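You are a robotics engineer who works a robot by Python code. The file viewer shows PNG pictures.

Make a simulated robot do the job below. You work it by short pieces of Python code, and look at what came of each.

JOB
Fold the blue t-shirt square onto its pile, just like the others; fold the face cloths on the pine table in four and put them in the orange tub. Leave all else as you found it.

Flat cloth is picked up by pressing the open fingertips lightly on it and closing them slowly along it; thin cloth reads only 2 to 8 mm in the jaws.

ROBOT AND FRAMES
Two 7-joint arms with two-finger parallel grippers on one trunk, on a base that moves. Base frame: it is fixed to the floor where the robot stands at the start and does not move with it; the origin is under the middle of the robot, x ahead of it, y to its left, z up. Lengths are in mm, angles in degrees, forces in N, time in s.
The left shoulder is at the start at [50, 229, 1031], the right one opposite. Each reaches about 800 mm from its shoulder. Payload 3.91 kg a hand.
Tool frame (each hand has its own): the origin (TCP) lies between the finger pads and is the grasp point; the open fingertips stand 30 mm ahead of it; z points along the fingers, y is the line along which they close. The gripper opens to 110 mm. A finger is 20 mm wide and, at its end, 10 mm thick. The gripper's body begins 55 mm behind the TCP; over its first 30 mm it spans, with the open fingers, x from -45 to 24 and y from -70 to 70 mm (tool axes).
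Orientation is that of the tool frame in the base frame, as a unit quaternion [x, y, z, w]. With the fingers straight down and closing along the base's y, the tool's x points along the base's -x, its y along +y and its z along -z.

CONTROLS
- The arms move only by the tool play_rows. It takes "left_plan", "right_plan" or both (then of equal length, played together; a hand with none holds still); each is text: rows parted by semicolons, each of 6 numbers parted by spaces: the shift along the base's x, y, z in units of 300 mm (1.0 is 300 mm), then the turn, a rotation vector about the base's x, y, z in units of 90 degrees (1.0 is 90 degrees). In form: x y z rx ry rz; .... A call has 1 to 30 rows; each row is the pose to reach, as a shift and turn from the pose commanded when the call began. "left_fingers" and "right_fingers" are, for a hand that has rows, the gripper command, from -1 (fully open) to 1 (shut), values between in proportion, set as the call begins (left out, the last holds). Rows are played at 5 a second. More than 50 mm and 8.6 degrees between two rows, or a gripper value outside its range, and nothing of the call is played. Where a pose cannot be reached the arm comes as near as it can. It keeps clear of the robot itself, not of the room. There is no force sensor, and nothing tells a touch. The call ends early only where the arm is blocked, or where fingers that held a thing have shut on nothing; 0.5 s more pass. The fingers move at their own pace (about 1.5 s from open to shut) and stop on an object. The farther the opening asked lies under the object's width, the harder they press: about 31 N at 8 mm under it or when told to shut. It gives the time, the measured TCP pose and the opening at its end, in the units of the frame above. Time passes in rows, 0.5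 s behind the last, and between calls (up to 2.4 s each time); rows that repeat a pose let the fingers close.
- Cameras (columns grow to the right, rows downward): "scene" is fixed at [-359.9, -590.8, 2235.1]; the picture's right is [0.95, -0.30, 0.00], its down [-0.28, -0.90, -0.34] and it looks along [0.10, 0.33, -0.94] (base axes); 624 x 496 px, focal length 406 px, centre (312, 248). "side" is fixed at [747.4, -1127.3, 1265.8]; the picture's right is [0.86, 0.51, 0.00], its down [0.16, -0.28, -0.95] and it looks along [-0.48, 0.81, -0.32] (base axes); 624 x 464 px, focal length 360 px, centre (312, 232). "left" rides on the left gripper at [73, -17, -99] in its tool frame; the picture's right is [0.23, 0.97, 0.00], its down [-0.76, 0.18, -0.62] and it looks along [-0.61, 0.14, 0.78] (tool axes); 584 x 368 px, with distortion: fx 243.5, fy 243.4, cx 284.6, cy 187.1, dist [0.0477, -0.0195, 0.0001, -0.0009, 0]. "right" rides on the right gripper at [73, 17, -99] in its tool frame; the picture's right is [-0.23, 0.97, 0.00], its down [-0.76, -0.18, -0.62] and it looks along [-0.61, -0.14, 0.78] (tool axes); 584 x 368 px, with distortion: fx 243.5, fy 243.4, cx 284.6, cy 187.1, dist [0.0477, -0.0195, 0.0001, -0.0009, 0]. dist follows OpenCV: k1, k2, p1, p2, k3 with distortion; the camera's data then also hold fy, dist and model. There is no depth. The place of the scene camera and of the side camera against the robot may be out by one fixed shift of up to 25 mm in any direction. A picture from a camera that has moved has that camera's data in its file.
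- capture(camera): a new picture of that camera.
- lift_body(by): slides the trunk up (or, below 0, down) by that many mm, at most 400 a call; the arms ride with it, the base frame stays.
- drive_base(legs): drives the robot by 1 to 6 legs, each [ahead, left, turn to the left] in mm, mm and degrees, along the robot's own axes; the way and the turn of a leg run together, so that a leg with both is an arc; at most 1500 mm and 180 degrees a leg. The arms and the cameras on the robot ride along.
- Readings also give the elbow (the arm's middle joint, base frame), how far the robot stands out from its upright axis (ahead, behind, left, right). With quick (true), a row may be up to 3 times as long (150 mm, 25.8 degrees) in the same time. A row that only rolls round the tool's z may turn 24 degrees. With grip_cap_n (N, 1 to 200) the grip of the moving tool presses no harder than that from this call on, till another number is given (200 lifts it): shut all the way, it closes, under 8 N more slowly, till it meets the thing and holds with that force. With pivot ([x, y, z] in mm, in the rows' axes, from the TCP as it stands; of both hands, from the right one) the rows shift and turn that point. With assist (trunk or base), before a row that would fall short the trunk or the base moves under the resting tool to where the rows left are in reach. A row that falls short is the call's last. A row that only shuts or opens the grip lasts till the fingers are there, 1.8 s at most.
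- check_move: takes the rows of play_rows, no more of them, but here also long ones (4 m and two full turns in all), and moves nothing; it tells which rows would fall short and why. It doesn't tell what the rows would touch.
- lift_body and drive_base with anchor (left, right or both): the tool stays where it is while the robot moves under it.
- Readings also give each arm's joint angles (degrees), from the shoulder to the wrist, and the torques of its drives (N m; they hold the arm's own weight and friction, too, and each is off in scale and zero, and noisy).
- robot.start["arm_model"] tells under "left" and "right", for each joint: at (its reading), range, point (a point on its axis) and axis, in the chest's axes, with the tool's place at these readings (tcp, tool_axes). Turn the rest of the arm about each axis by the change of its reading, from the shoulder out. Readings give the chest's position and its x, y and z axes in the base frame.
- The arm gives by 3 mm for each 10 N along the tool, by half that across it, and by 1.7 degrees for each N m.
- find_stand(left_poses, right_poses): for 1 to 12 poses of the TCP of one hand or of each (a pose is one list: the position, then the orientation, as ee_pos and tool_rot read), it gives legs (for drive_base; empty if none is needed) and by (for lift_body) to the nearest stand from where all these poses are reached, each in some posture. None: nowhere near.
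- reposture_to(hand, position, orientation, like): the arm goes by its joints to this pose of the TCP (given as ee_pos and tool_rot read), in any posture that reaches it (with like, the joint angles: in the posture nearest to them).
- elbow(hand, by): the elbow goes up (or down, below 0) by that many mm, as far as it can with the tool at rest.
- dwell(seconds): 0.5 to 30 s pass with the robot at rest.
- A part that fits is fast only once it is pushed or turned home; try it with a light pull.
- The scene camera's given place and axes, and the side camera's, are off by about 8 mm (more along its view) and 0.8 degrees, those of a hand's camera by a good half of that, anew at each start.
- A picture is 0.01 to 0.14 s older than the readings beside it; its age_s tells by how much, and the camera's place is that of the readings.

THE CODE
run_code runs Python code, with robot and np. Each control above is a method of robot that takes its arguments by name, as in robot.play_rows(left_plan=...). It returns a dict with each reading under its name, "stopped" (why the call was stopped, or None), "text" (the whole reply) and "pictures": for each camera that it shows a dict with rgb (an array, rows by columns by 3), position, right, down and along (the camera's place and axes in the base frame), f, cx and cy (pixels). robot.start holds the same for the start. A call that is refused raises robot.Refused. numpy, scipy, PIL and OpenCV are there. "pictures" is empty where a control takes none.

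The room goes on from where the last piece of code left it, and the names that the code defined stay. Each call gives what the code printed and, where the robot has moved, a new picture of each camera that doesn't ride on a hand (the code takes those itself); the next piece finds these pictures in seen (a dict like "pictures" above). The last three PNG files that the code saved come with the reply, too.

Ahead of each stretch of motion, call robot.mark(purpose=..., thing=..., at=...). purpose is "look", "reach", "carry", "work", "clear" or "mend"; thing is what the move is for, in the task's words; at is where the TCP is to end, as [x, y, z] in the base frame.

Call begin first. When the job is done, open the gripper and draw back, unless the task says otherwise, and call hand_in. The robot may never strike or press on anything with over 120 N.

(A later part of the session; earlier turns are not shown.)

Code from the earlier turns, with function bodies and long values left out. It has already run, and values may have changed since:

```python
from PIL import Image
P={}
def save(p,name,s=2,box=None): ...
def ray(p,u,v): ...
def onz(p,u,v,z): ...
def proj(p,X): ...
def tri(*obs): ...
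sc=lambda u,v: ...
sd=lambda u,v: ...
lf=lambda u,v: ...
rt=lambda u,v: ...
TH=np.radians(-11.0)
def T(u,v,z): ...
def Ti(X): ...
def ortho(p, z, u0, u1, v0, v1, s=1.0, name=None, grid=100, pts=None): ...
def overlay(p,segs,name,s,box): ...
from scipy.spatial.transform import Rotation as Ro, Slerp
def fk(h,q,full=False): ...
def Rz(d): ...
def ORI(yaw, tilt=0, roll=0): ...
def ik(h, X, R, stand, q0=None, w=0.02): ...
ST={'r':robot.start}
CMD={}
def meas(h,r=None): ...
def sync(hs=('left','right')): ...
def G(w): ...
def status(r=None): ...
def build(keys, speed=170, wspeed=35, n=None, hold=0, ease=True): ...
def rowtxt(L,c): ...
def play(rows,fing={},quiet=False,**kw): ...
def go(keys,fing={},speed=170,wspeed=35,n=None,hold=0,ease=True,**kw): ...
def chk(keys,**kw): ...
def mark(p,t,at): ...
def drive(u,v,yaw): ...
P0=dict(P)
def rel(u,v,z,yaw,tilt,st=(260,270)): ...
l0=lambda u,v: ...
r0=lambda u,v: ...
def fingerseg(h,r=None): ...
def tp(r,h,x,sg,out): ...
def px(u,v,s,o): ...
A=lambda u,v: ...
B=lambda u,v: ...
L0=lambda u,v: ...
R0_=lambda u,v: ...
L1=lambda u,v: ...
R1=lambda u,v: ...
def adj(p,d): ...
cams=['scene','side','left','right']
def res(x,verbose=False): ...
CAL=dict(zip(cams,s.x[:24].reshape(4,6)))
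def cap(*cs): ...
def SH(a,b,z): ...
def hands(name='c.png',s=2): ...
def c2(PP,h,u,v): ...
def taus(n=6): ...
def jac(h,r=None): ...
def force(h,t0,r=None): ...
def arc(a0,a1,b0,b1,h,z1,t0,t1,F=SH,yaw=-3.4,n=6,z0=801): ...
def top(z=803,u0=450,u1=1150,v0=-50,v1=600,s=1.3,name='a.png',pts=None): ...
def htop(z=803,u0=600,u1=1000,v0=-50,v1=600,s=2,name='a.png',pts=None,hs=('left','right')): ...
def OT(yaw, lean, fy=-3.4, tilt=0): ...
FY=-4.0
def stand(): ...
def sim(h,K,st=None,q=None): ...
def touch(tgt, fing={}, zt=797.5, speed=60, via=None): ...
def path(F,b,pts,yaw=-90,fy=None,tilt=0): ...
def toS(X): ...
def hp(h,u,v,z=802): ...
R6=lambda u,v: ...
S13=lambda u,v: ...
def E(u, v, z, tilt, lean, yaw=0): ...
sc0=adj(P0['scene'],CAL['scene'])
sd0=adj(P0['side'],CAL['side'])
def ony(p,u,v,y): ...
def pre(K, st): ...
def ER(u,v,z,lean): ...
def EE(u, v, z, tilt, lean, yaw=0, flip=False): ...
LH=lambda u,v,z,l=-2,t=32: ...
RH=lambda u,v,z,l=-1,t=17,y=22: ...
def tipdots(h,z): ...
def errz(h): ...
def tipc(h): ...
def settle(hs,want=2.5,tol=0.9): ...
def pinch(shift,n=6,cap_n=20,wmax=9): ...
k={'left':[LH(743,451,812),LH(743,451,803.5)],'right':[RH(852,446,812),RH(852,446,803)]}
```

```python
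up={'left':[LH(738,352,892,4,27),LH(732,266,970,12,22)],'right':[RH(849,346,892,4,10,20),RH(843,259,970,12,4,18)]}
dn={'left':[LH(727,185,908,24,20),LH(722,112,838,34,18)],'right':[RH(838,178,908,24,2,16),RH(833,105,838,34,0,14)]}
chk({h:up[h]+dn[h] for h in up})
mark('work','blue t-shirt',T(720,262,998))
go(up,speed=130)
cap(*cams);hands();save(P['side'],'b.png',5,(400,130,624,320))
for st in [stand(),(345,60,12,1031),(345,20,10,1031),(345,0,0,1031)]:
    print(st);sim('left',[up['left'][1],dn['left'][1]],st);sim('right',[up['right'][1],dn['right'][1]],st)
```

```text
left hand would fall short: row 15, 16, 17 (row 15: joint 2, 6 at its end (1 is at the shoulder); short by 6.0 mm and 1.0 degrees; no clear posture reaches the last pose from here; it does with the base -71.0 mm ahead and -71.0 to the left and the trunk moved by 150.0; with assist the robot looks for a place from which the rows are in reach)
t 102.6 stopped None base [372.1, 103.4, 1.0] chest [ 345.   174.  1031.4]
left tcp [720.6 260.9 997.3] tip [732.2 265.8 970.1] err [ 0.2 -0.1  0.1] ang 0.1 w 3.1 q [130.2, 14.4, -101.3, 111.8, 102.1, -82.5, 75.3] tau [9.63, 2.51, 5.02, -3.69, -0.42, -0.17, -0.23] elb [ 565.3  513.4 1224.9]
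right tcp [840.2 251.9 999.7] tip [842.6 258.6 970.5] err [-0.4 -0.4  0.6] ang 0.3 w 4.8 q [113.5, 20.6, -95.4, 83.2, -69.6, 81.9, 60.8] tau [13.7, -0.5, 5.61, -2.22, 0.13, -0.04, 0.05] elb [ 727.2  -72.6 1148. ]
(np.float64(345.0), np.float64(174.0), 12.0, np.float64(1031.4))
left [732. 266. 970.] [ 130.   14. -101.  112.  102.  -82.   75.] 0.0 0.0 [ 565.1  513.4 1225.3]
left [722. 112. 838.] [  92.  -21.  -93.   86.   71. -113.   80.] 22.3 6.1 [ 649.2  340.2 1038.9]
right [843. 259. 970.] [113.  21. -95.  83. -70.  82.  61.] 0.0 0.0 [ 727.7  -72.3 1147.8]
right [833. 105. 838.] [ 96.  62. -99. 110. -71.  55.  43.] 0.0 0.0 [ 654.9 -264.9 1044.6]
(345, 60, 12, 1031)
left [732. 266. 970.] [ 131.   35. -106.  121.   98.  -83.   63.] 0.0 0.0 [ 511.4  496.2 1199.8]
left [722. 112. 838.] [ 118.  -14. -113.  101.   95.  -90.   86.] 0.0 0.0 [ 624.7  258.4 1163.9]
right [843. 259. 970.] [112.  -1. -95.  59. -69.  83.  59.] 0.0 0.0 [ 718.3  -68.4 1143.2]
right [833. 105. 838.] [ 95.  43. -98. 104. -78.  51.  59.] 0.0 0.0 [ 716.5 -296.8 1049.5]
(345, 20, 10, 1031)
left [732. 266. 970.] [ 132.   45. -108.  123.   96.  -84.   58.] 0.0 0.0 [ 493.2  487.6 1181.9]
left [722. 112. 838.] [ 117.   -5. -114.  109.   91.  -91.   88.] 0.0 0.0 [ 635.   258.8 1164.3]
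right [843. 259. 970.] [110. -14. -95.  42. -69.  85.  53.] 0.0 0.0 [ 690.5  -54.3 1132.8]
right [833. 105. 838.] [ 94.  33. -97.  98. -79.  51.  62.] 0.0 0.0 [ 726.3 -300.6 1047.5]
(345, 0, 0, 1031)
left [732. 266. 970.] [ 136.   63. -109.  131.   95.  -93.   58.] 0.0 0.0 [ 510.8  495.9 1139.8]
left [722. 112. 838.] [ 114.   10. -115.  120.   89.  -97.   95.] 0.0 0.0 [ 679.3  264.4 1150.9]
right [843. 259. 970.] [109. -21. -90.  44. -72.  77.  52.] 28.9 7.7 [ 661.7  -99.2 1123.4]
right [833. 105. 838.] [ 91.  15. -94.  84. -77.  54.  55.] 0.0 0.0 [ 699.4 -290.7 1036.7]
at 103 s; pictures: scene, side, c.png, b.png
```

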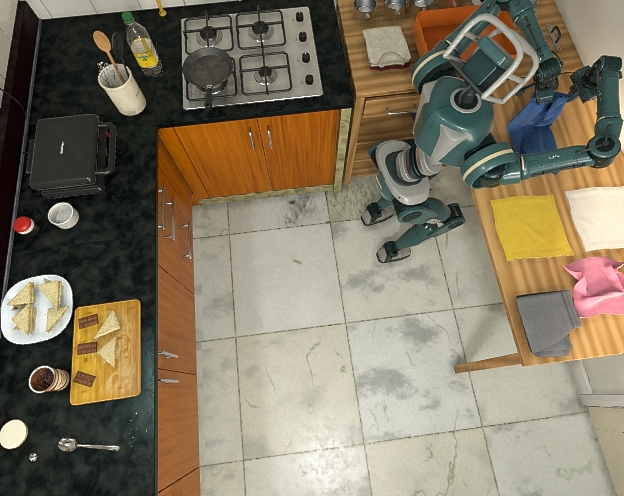

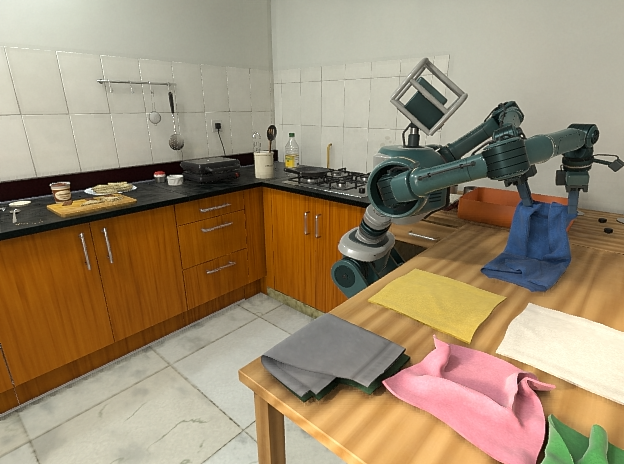

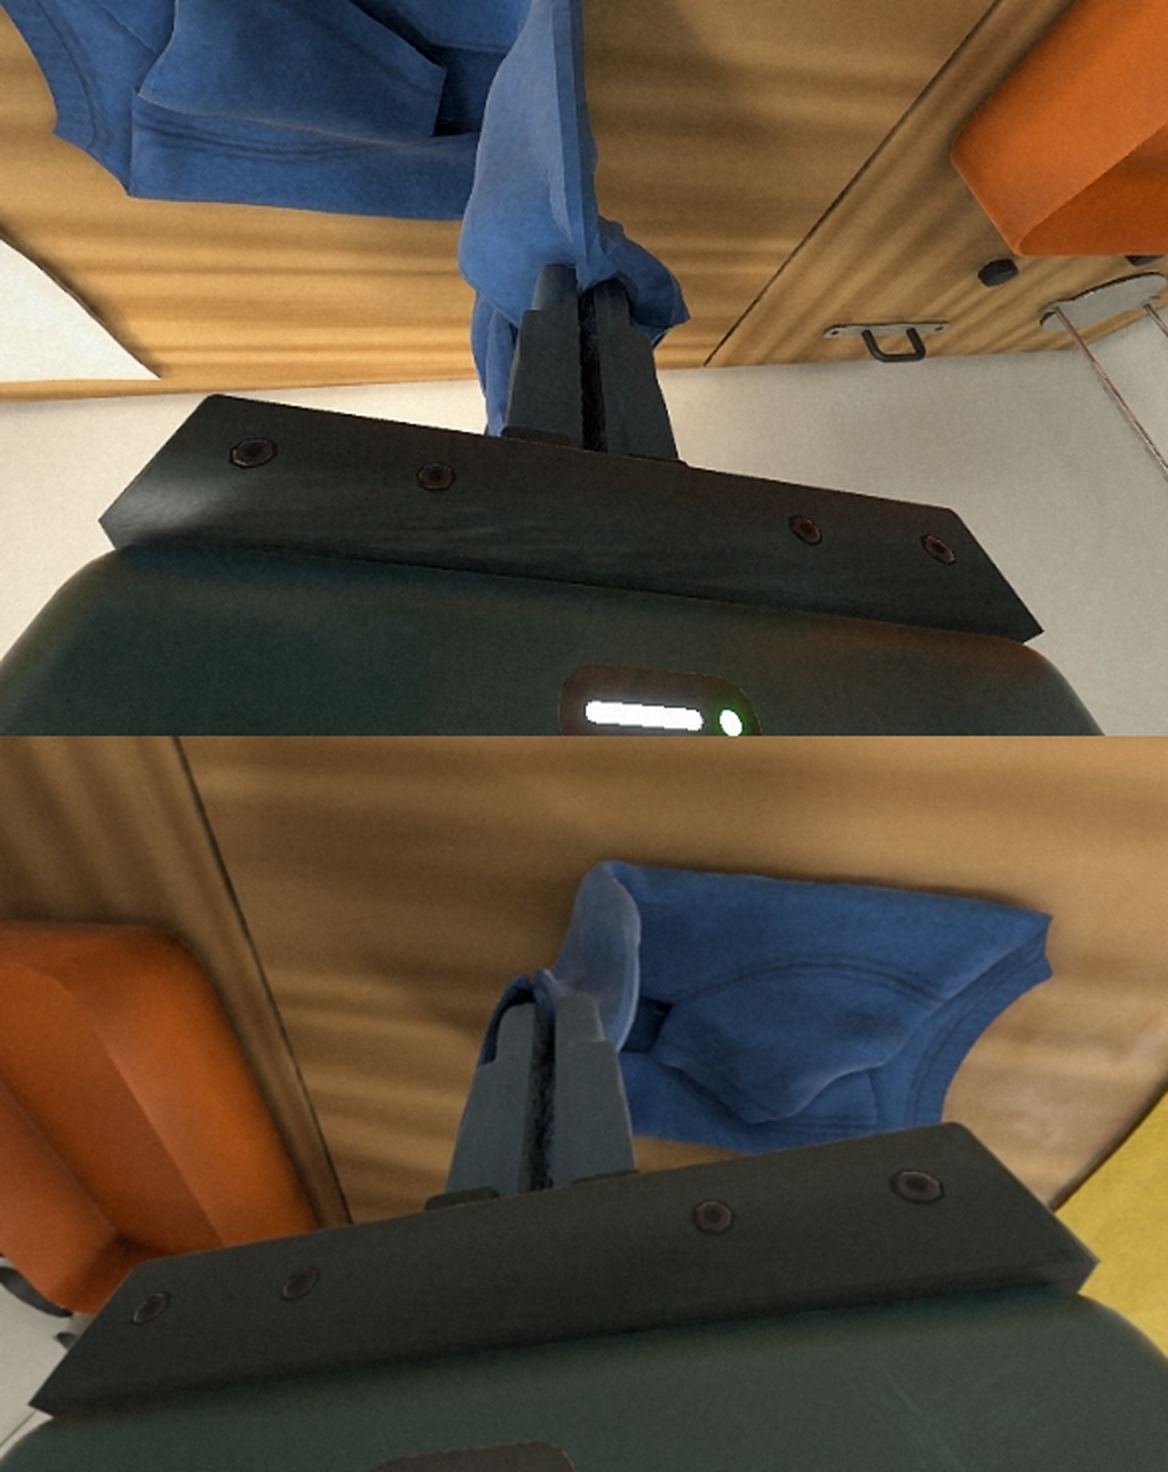

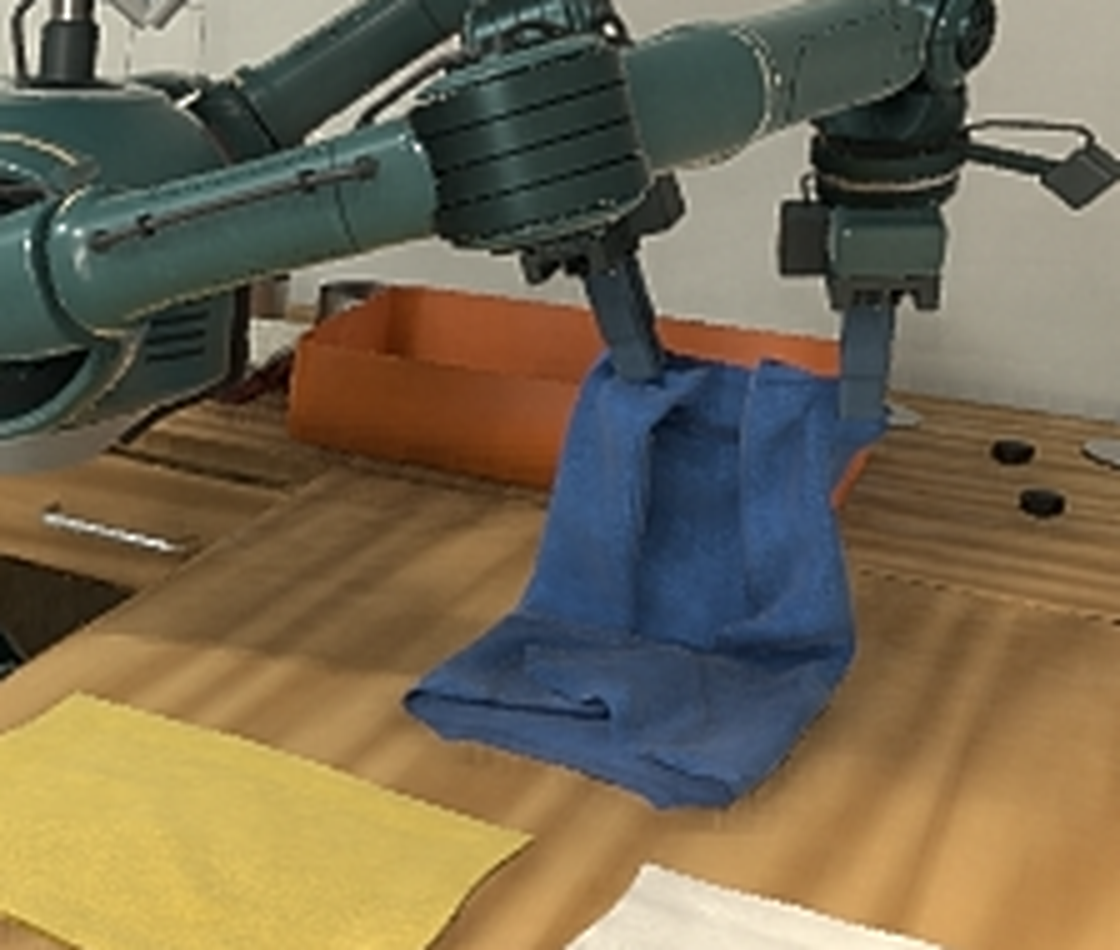

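```python
def drive(u,v,yaw,anchor=None,quiet=False):
    r=ST['r'];hd=np.radians(r['robot x, y, heading'][2]);b=np.array(r['robot x, y, heading'][:2]+[0.])
    dth=np.radians(yaw)+TH-hd;d=T(u,v,0)-b
    l=Rz(-np.degrees(hd+dth/2))@d/np.sinc(dth/2/np.pi)
    kw={'anchor':anchor} if anchor else {}
    r=robot.drive_base(legs=[[float(l[0]),float(l[1]),float(np.degrees(dth))]],**kw);ST['r']=r;sync()
    if not quiet: status()
    print('base',Ti(r['robot x, y, heading'][:2]+[0]),r['robot x, y, heading'][2]+11,r['stopped'])
    return r
mark('work','blue t-shirt',T(715,95,862))
r=drive(338,45,11,'both')
chk(dn)
if not r['stopped']:
    go(dn,speed=130)
cap(*cams);hands();top(806,600,1000,-50,400,2);save(P['side'],'b.png',6,(420,170,624,320))
```

```text
t 106.2 stopped None base [341.3, -21.8, -0.3] chest [ 337.9   45.3 1030.7]
left tcp [722.  259.2 997.3] tip [733.5 264.3 970.1] err [0. 0. 0.] ang 0.0 w 3.1 q [131.2, 38.1, -107.3, 120.2, 97.3, -83.0, 60.7] tau [9.89, -0.07, 5.35, -3.25, -0.36, -0.2, -0.21] elb [ 504.   489.3 1195. ]
right tcp [840.9 250.3 999.1] tip [843.5 257.1 970. ] err [0. 0. 0.] ang 0.0 w 4.8 q [110.7, -6.5, -94.6, 51.3, -69.7, 83.6, 55.8] tau [14.8, 1.77, 3.67, -1.2, 0.04, -0.24, 0.17] elb [ 700.8  -62.4 1137. ]
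base [339.2  43.7   0. ] 10.7 None
every row is in reach
t 108.8 stopped None base [341.3, -21.8, -0.3] chest [ 338.    45.5 1030.8]
left tcp [711.6  96.9 861.6] tip [722.  112.  837.9] err [-0.   0.1 -0.1] ang 0.3 w 3.1 q [117.9, -10.2, -114.4, 103.1, 93.6, -90.2, 85.6] tau [10.29, 3.97, 4.74, -2.35, -0.28, -0.55, -0.19] elb [ 624.   258.8 1164.9]
right tcp [831.2  88.3 862. ] tip [832.4 105.1 837.1] err [-0.6  0.1 -0.9] ang 0.2 w 4.4 q [93.2, 38.4, -96.2, 100.0, -78.6, 52.6, 58.5] tau [13.59, -1.01, 6.65, 0.45, 0.18, -0.52, 0.07] elb [ 713.7 -296.4 1042.9]
at 109 s; pictures: scene, side, c.png, a.png, b.png
```

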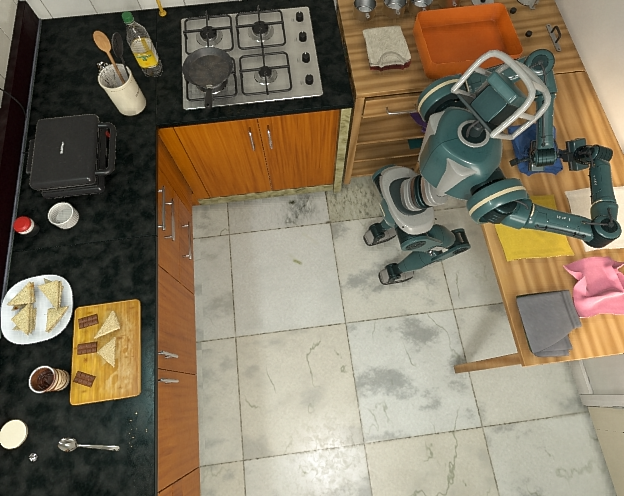

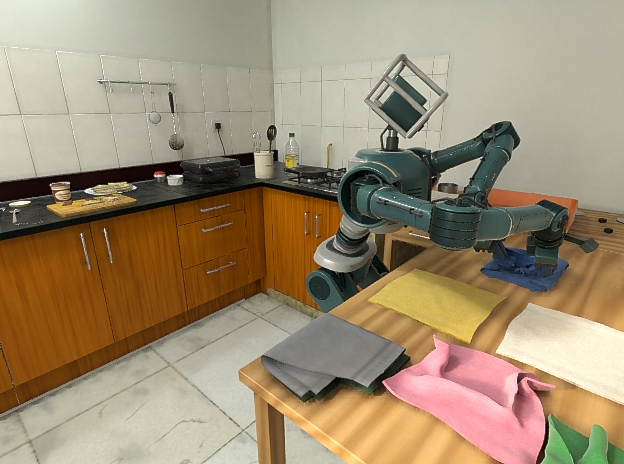

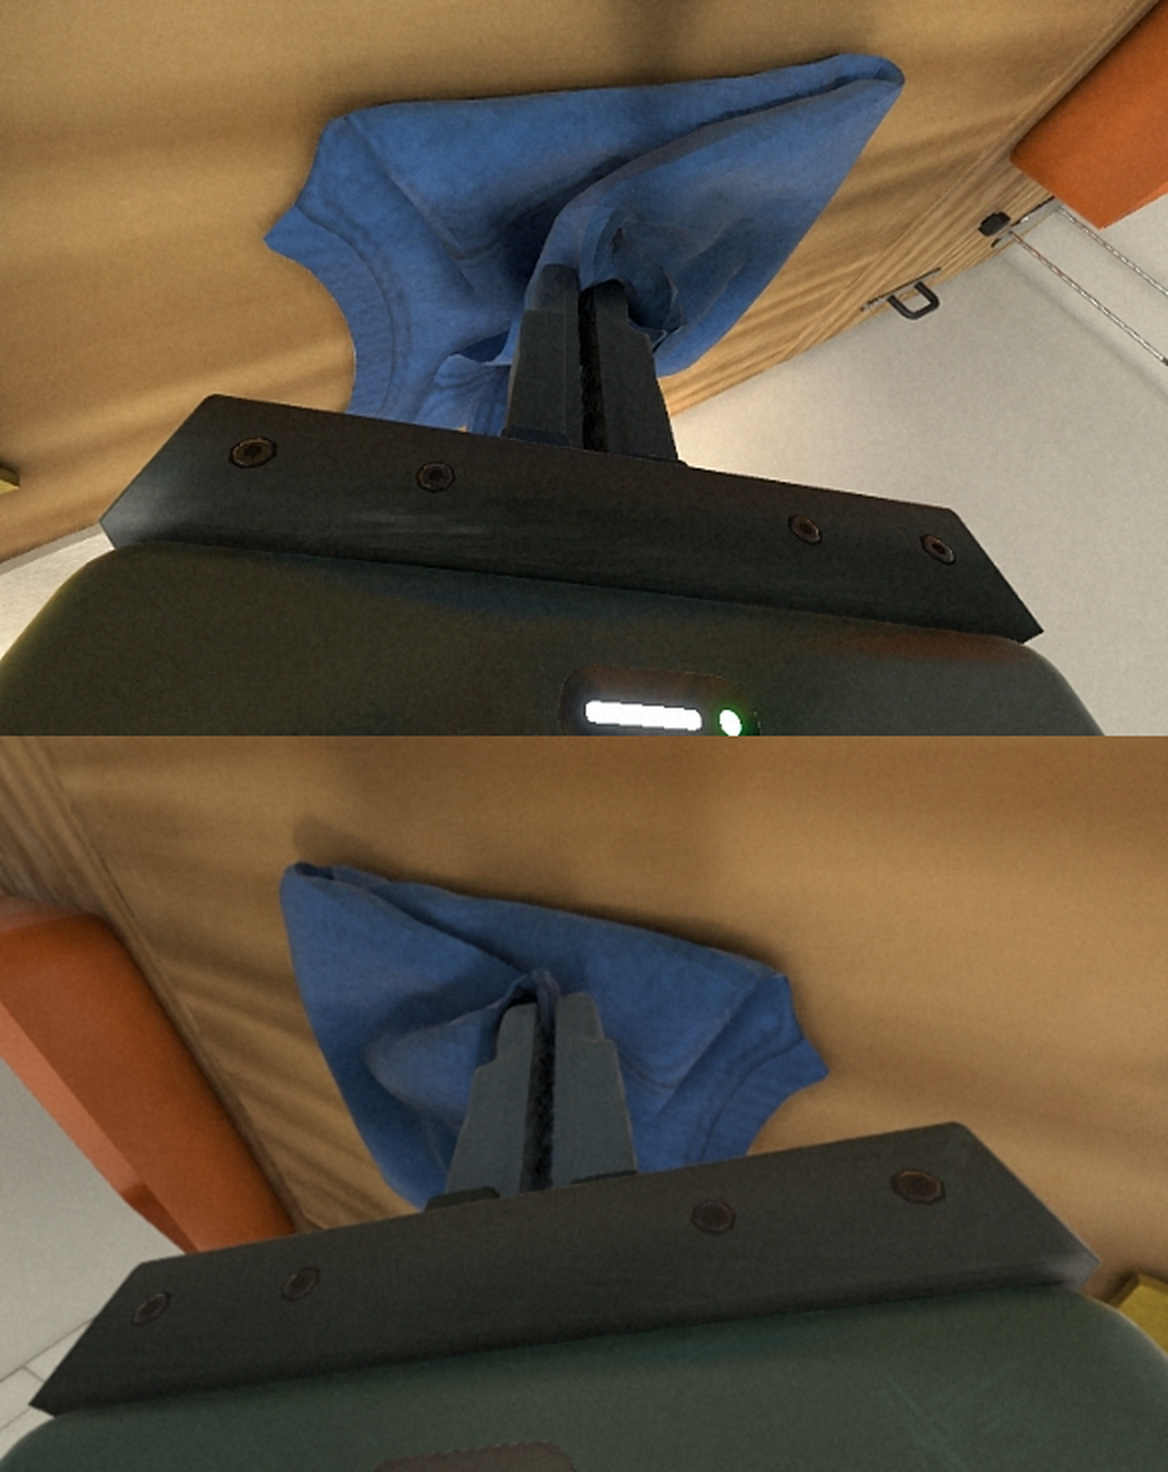

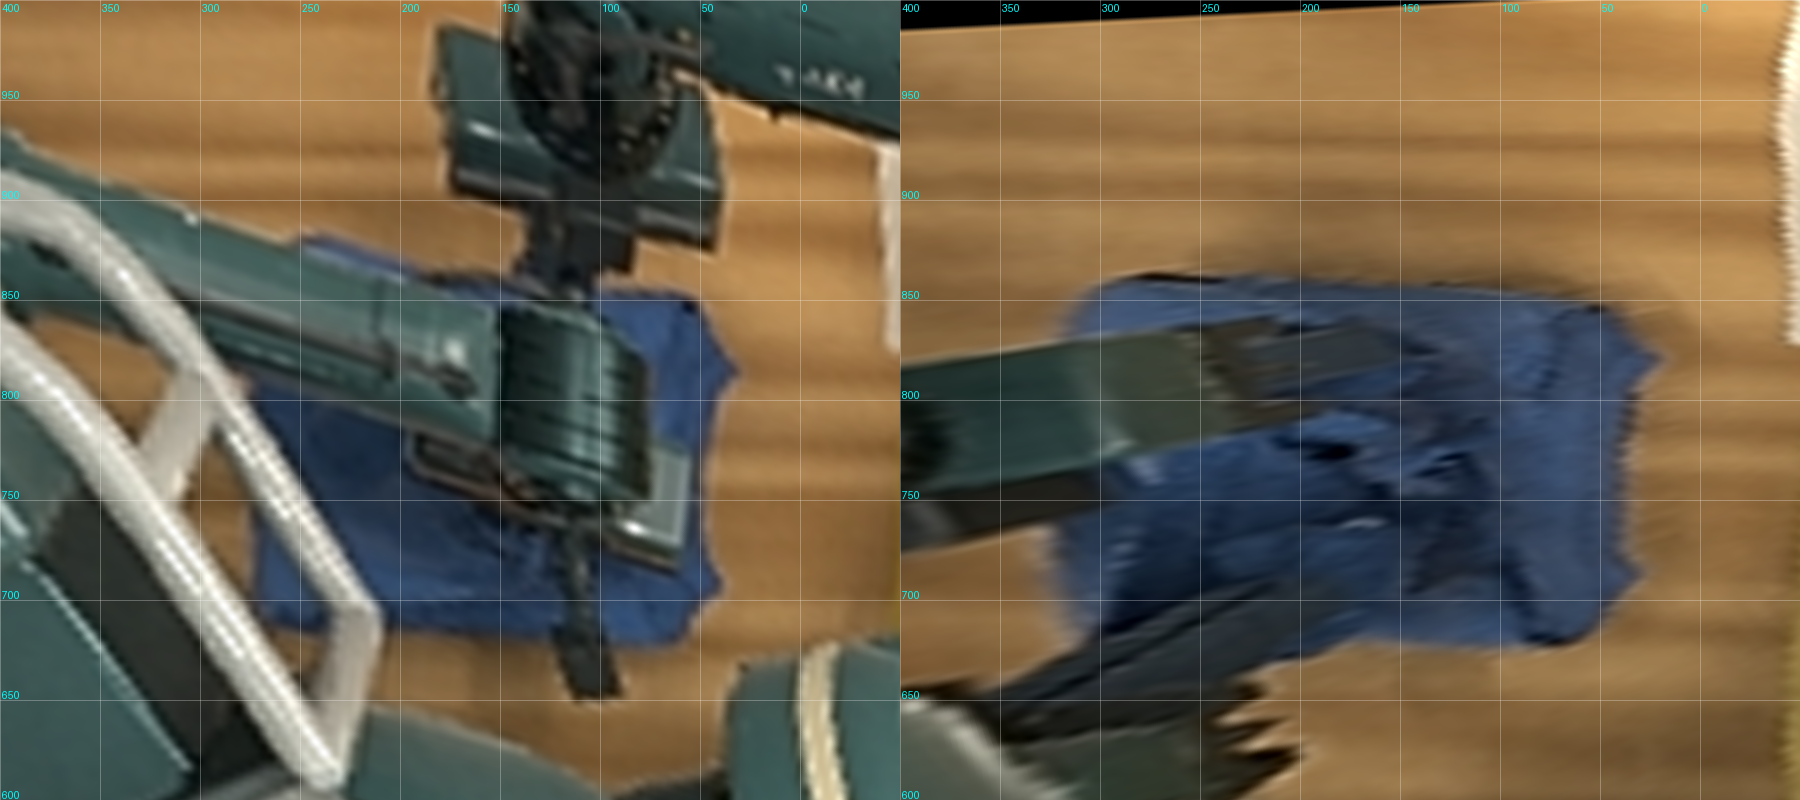

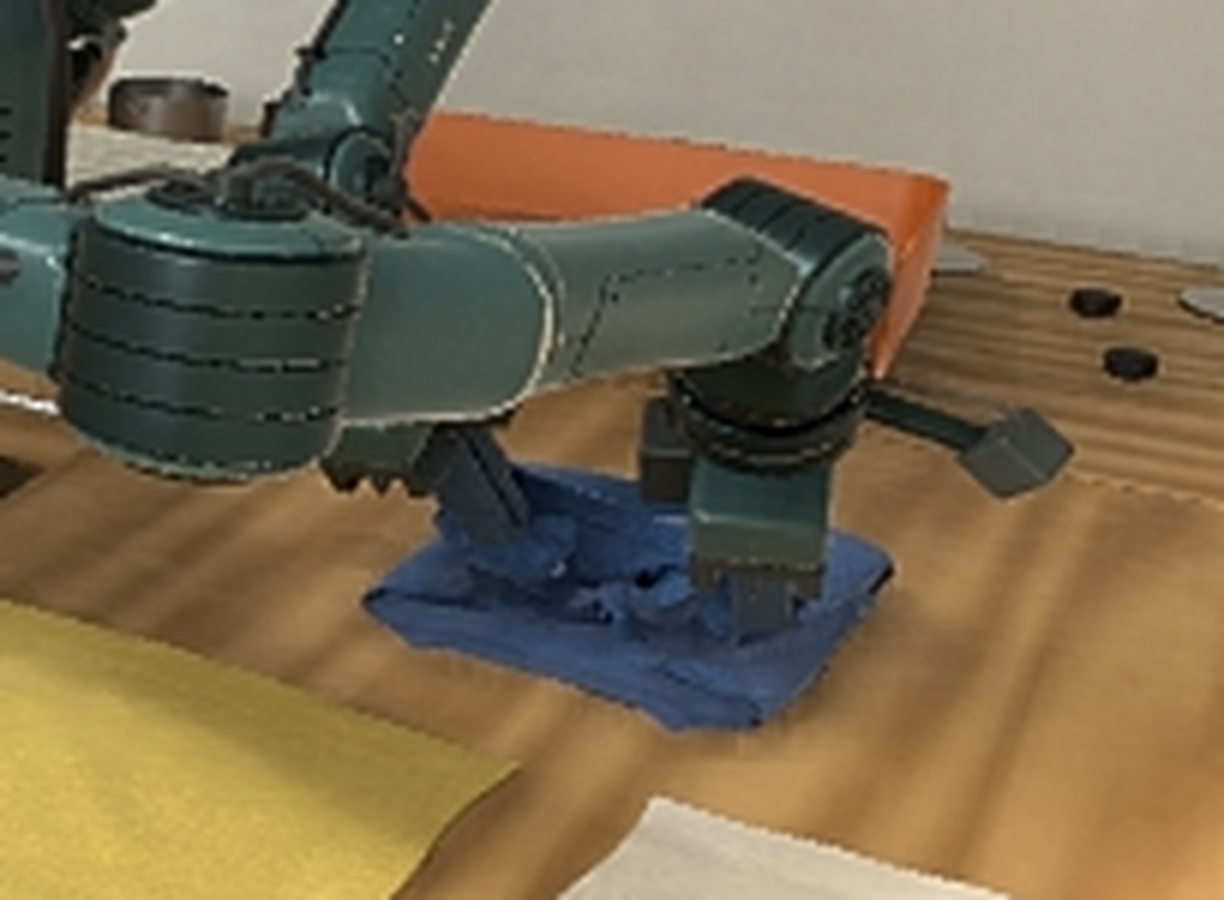

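```python
print('near fold',Ti(hp('left',903,78,812)),'far fold',Ti(hp('right',281,880,812)))
print('neck',Ti(hp('left',264,238,802)),Ti(hp('right',829,1072,802)),'shoulders',Ti(hp('left',335,120,806)),Ti(hp('right',785,975,806)))
k={'left':[LH(712,84,829,36,18)],'right':[RH(836,76,828,36,-2,10)]}
chk(k);go(k,speed=70)
cap(*cams);hands();htop(810,640,900,0,320,s=3)
```

```text
near fold [691.2 266.  812. ] far fold [854.4 275.6 812. ]
neck [705.9  38.7 802. ] [820.8  36.1 802. ] shoulders [676.3  61.5 806. ] [847.8  52.6 806. ]
every row is in reach
t 109.9 stopped None base [341.3, -21.8, -0.3] chest [ 338.    45.4 1030.8]
left tcp [701.5  67.6 851.6] tip [712.   83.7 828.6] err [-0.1 -0.3 -0.5] ang 0.2 w 3.1 q [116.2, -17.0, -114.0, 98.3, 94.9, -92.7, 87.2] tau [10.06, 4.73, 4.48, -2.27, -0.12, -0.64, -0.22] elb [ 624.9  223.5 1152. ]
right tcp [835.5  58.3 852. ] tip [835.6  75.7 827.6] err [-0.3 -0.2 -0.4] ang 0.3 w 4.4 q [90.5, 43.4, -95.0, 100.0, -74.4, 53.0, 54.6] tau [13.54, -1.47, 6.09, 0.16, 0.16, -0.26, 0.15] elb [ 702.2 -320.8 1030.9]
at 110 s; pictures: scene, side, c.png, a.png
```

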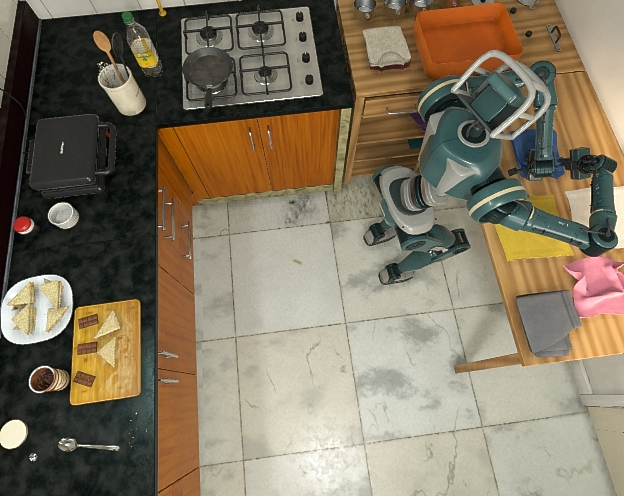

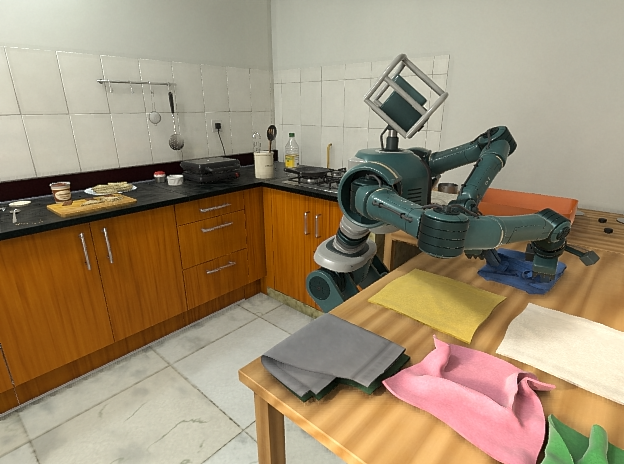

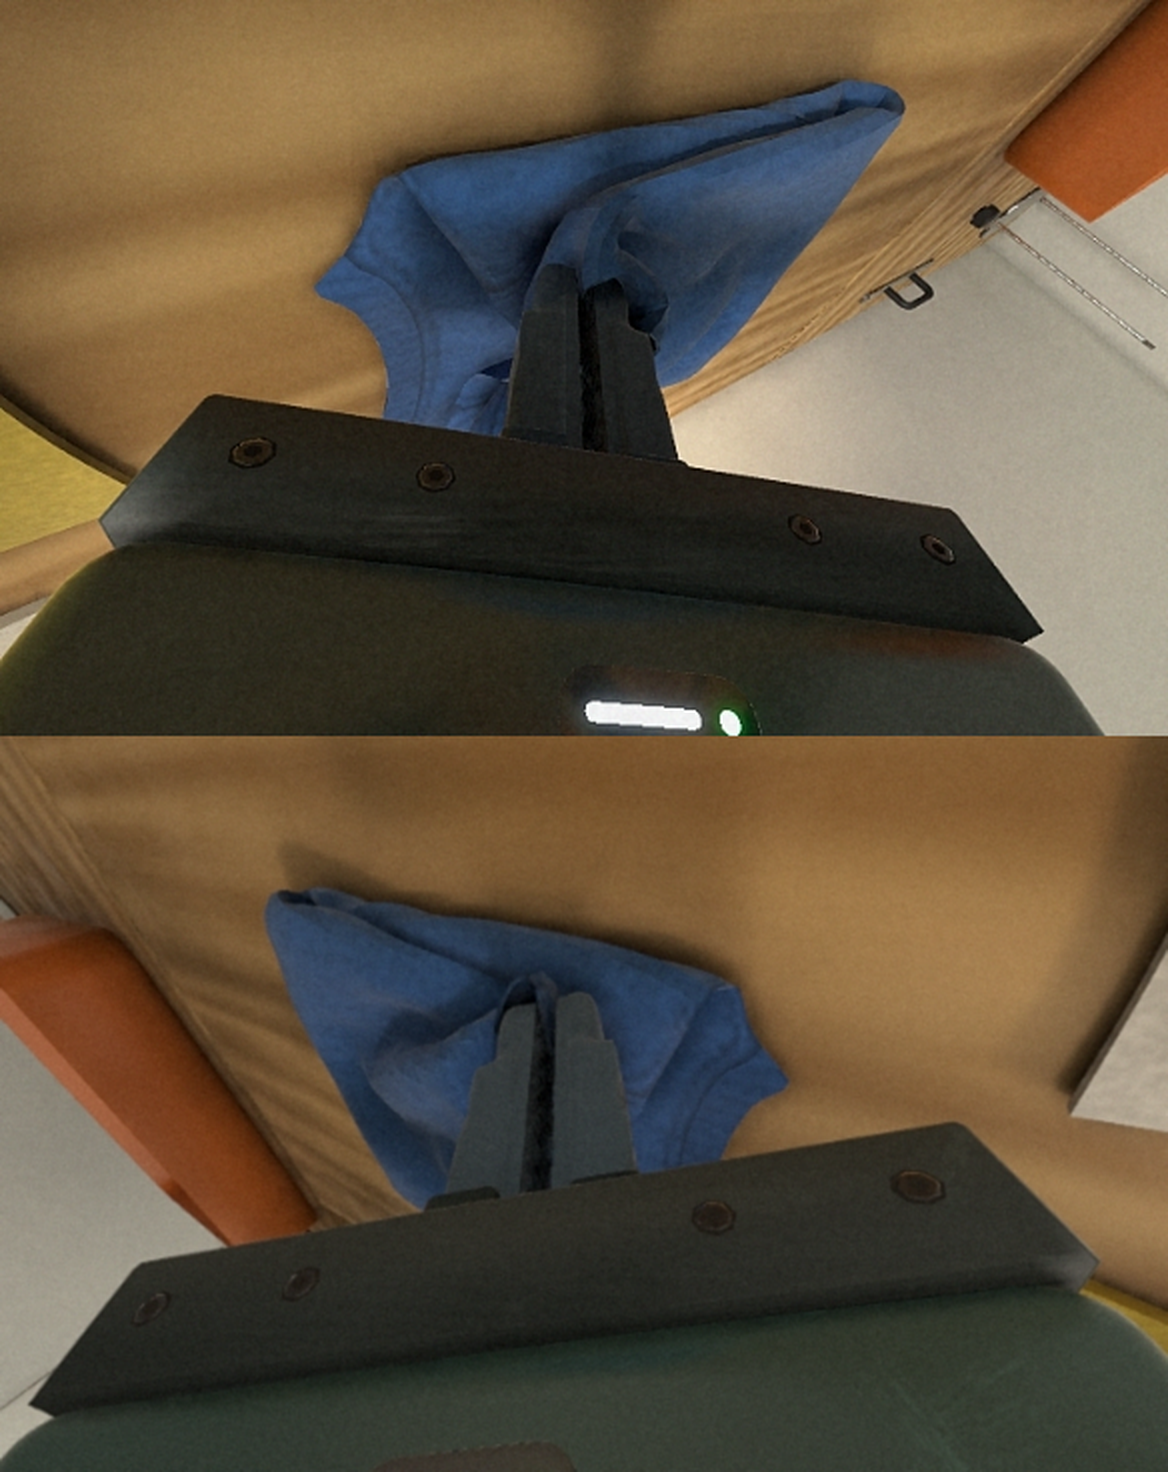

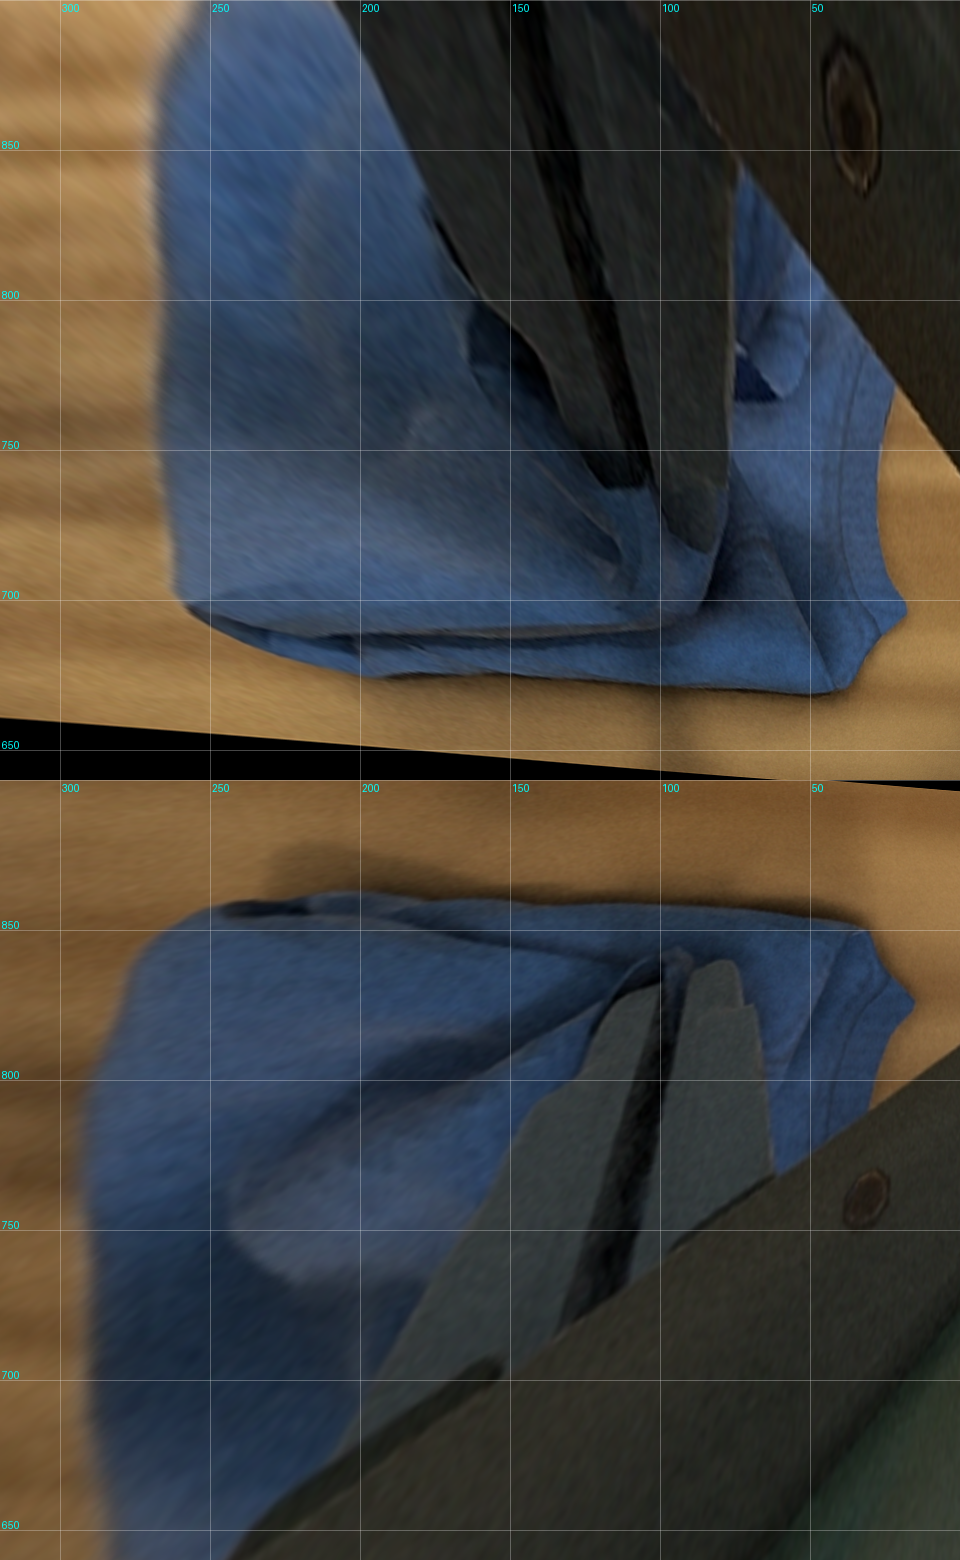

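```python
mark('clear','blue t-shirt',T(700,30,915))
k={'left':[LH(712,84,832,24,18),LH(712,80,826,4,16),LH(709,20,824,0,16),LH(705,10,880,0,14)],
   'right':[RH(834,76,831,24,-2,8),RH(832,74,824,4,-2,4),RH(829,14,822,0,-2,4),RH(832,5,880,0,-2,4)]}
chk(k);go(k,{'left':66,'right':66},speed=110,wspeed=40)
cap(*cams);hands();top(812,600,1000,-50,400,2);save(P['side'],'b.png',6,(420,170,624,320))
```

```text
every row is in reach
t 112.9 stopped None base [341.3, -21.8, -0.3] chest [ 338.    45.4 1030.8]
left tcp [698.2  10.6 908.8] tip [705.4  10.2 879.7] err [ 0.4  0.1 -0.3] ang 0.3 w 66.0 q [114.0, -1.3, -98.3, 102.7, 97.7, -76.2, 88.5] tau [10.89, 3.24, 5.89, -2.77, -0.19, -0.11, -0.18] elb [ 628.3  306.5 1154.1]
right tcp [833.1   4.8 909.7] tip [832.    4.7 879.7] err [ 0.1 -0.2 -0.3] ang 0.3 w 66.3 q [108.6, 32.1, -103.4, 92.3, -72.4, 87.2, 68.8] tau [13.51, -2.28, 5.66, -0.96, 0.11, 0.13, 0.07] elb [ 713.1 -266.9 1113.8]
at 113 s; pictures: scene, side, c.png, a.png, b.png
```

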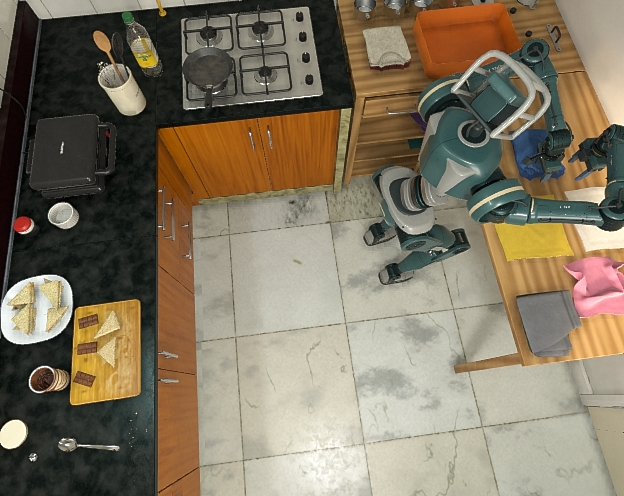

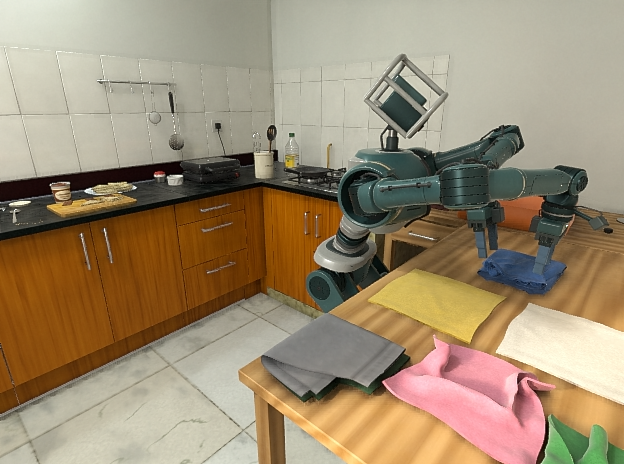

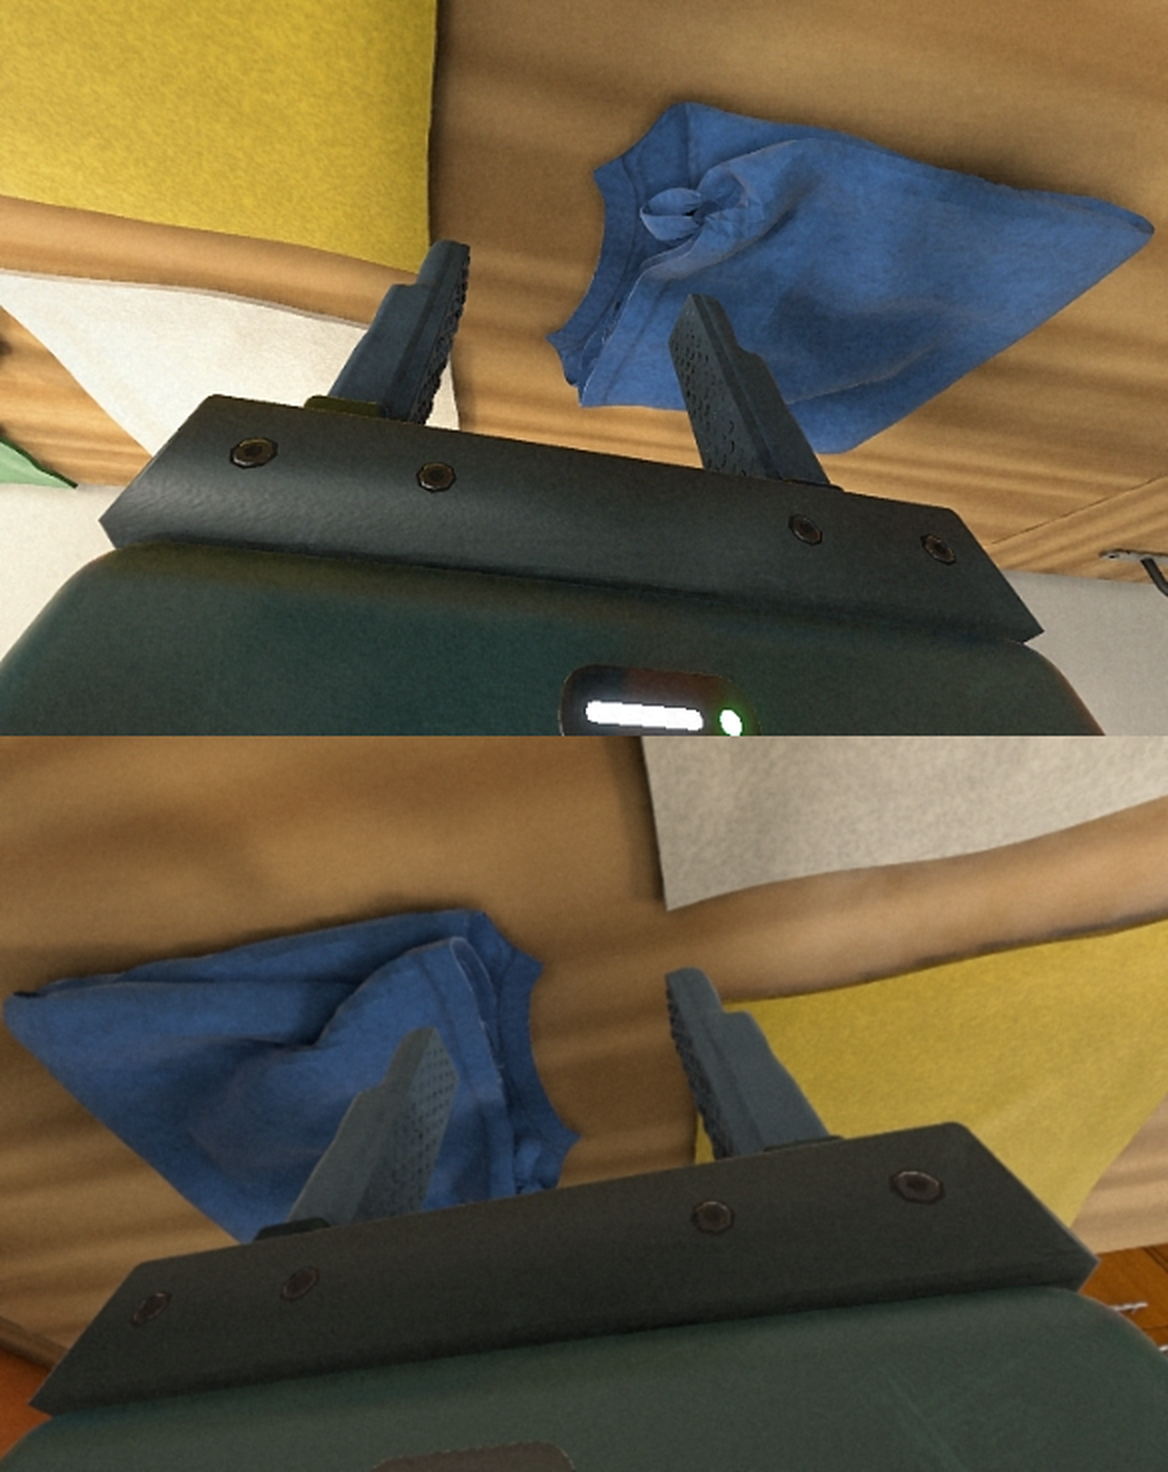

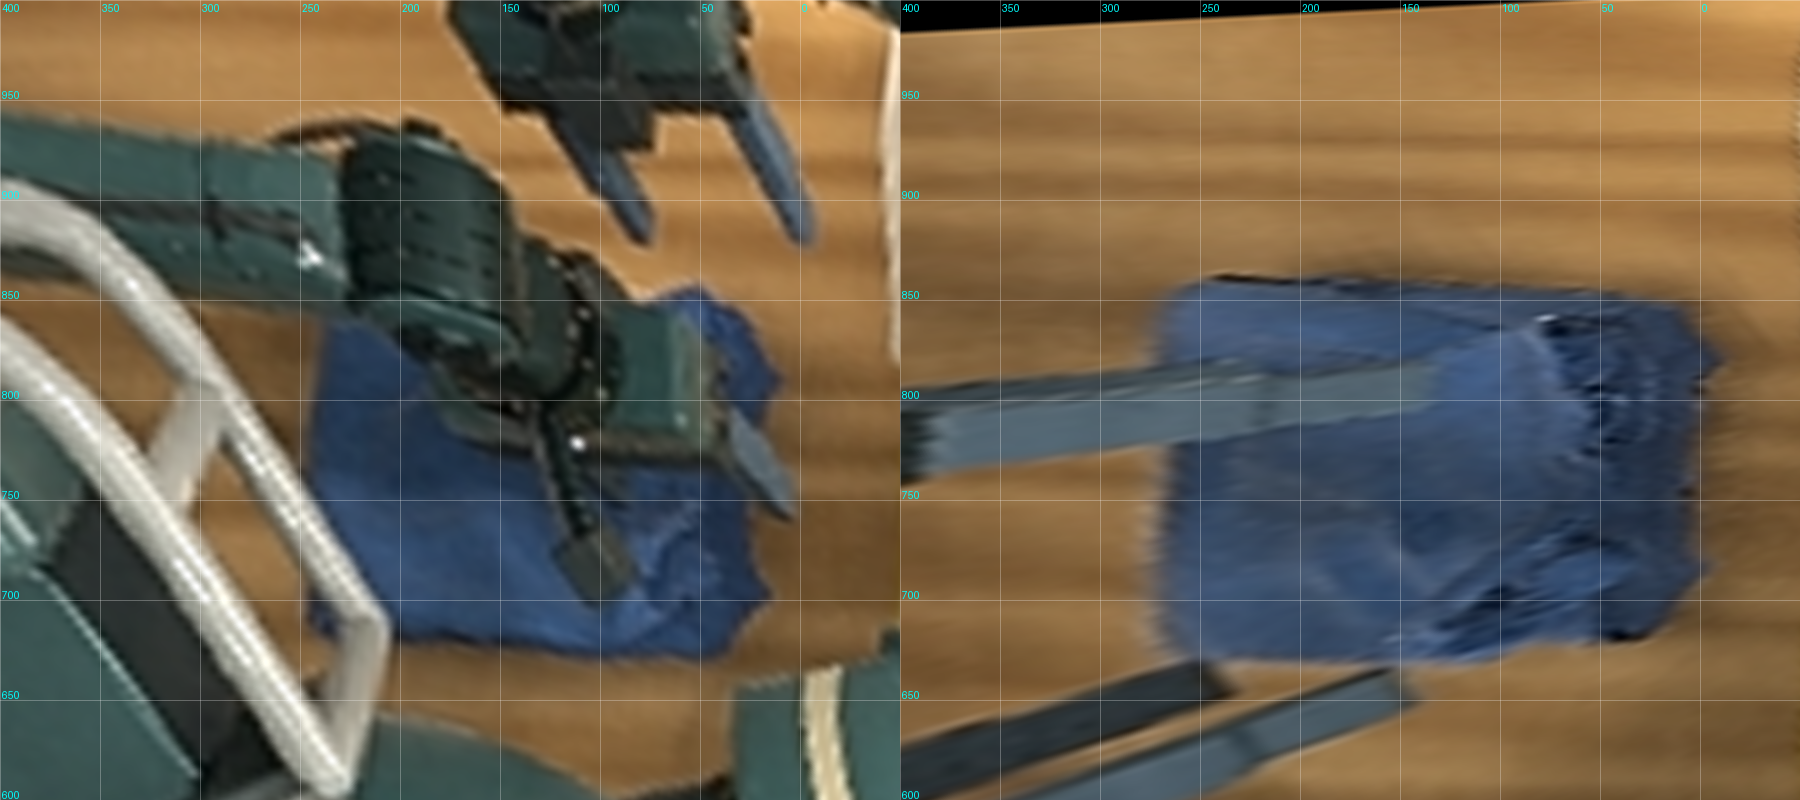

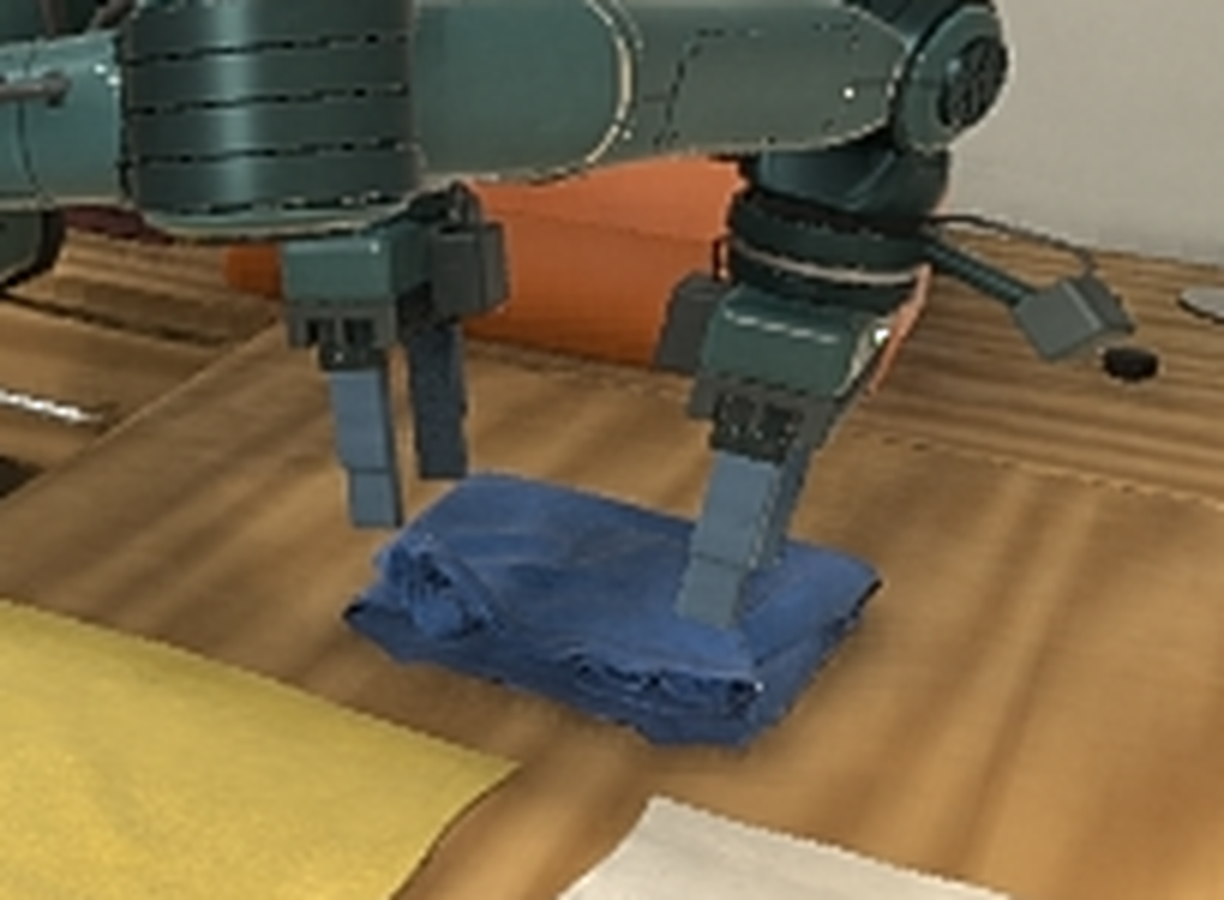

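```python
save(P['left'],'a.png',9,(280,35,440,165))
htop(812,640,900,-20,280,s=3,name='b.png')
ortho(P['scene'],828,100,450,480,950,3,'c.png',50)
for n,a,b in [('cream shoulder R',(528,440),(610,352)),]:
    pass
sS=P['scene'];sD=P['side']
print(Ti(tri((sc0,)+px(535,447,10,(350,20)),(sd0,)+px(563,355,10,(390,170)))[0]),Ti(tri((sc0,)+px(528,492,10,(350,20)),(sd0,)+px(520,385,10,(390,170)))[0]))
l0c=adj(P0['left'],CAL['left'])
X,e=tri((l0c,)+px(603,495,6,(440,50)),(sc0,)+px(535,447,10,(350,20)));print('cream neck',Ti(X),e)
X,e=tri((l0c,)+px(472,440,6,(440,50)),(sc0,)+px(528,492,10,(350,20)));print('red neck',Ti(X),e)
```

```text
[328.5 639.  816.9] [320.9 619.8 807.5]
cream neck [321.6 632.  814. ] [1.4, 1.4]
red neck [324.1 631.6 787.2] [1.9, 1.9]
at 113 s; pictures: a.png, b.png, c.png
```

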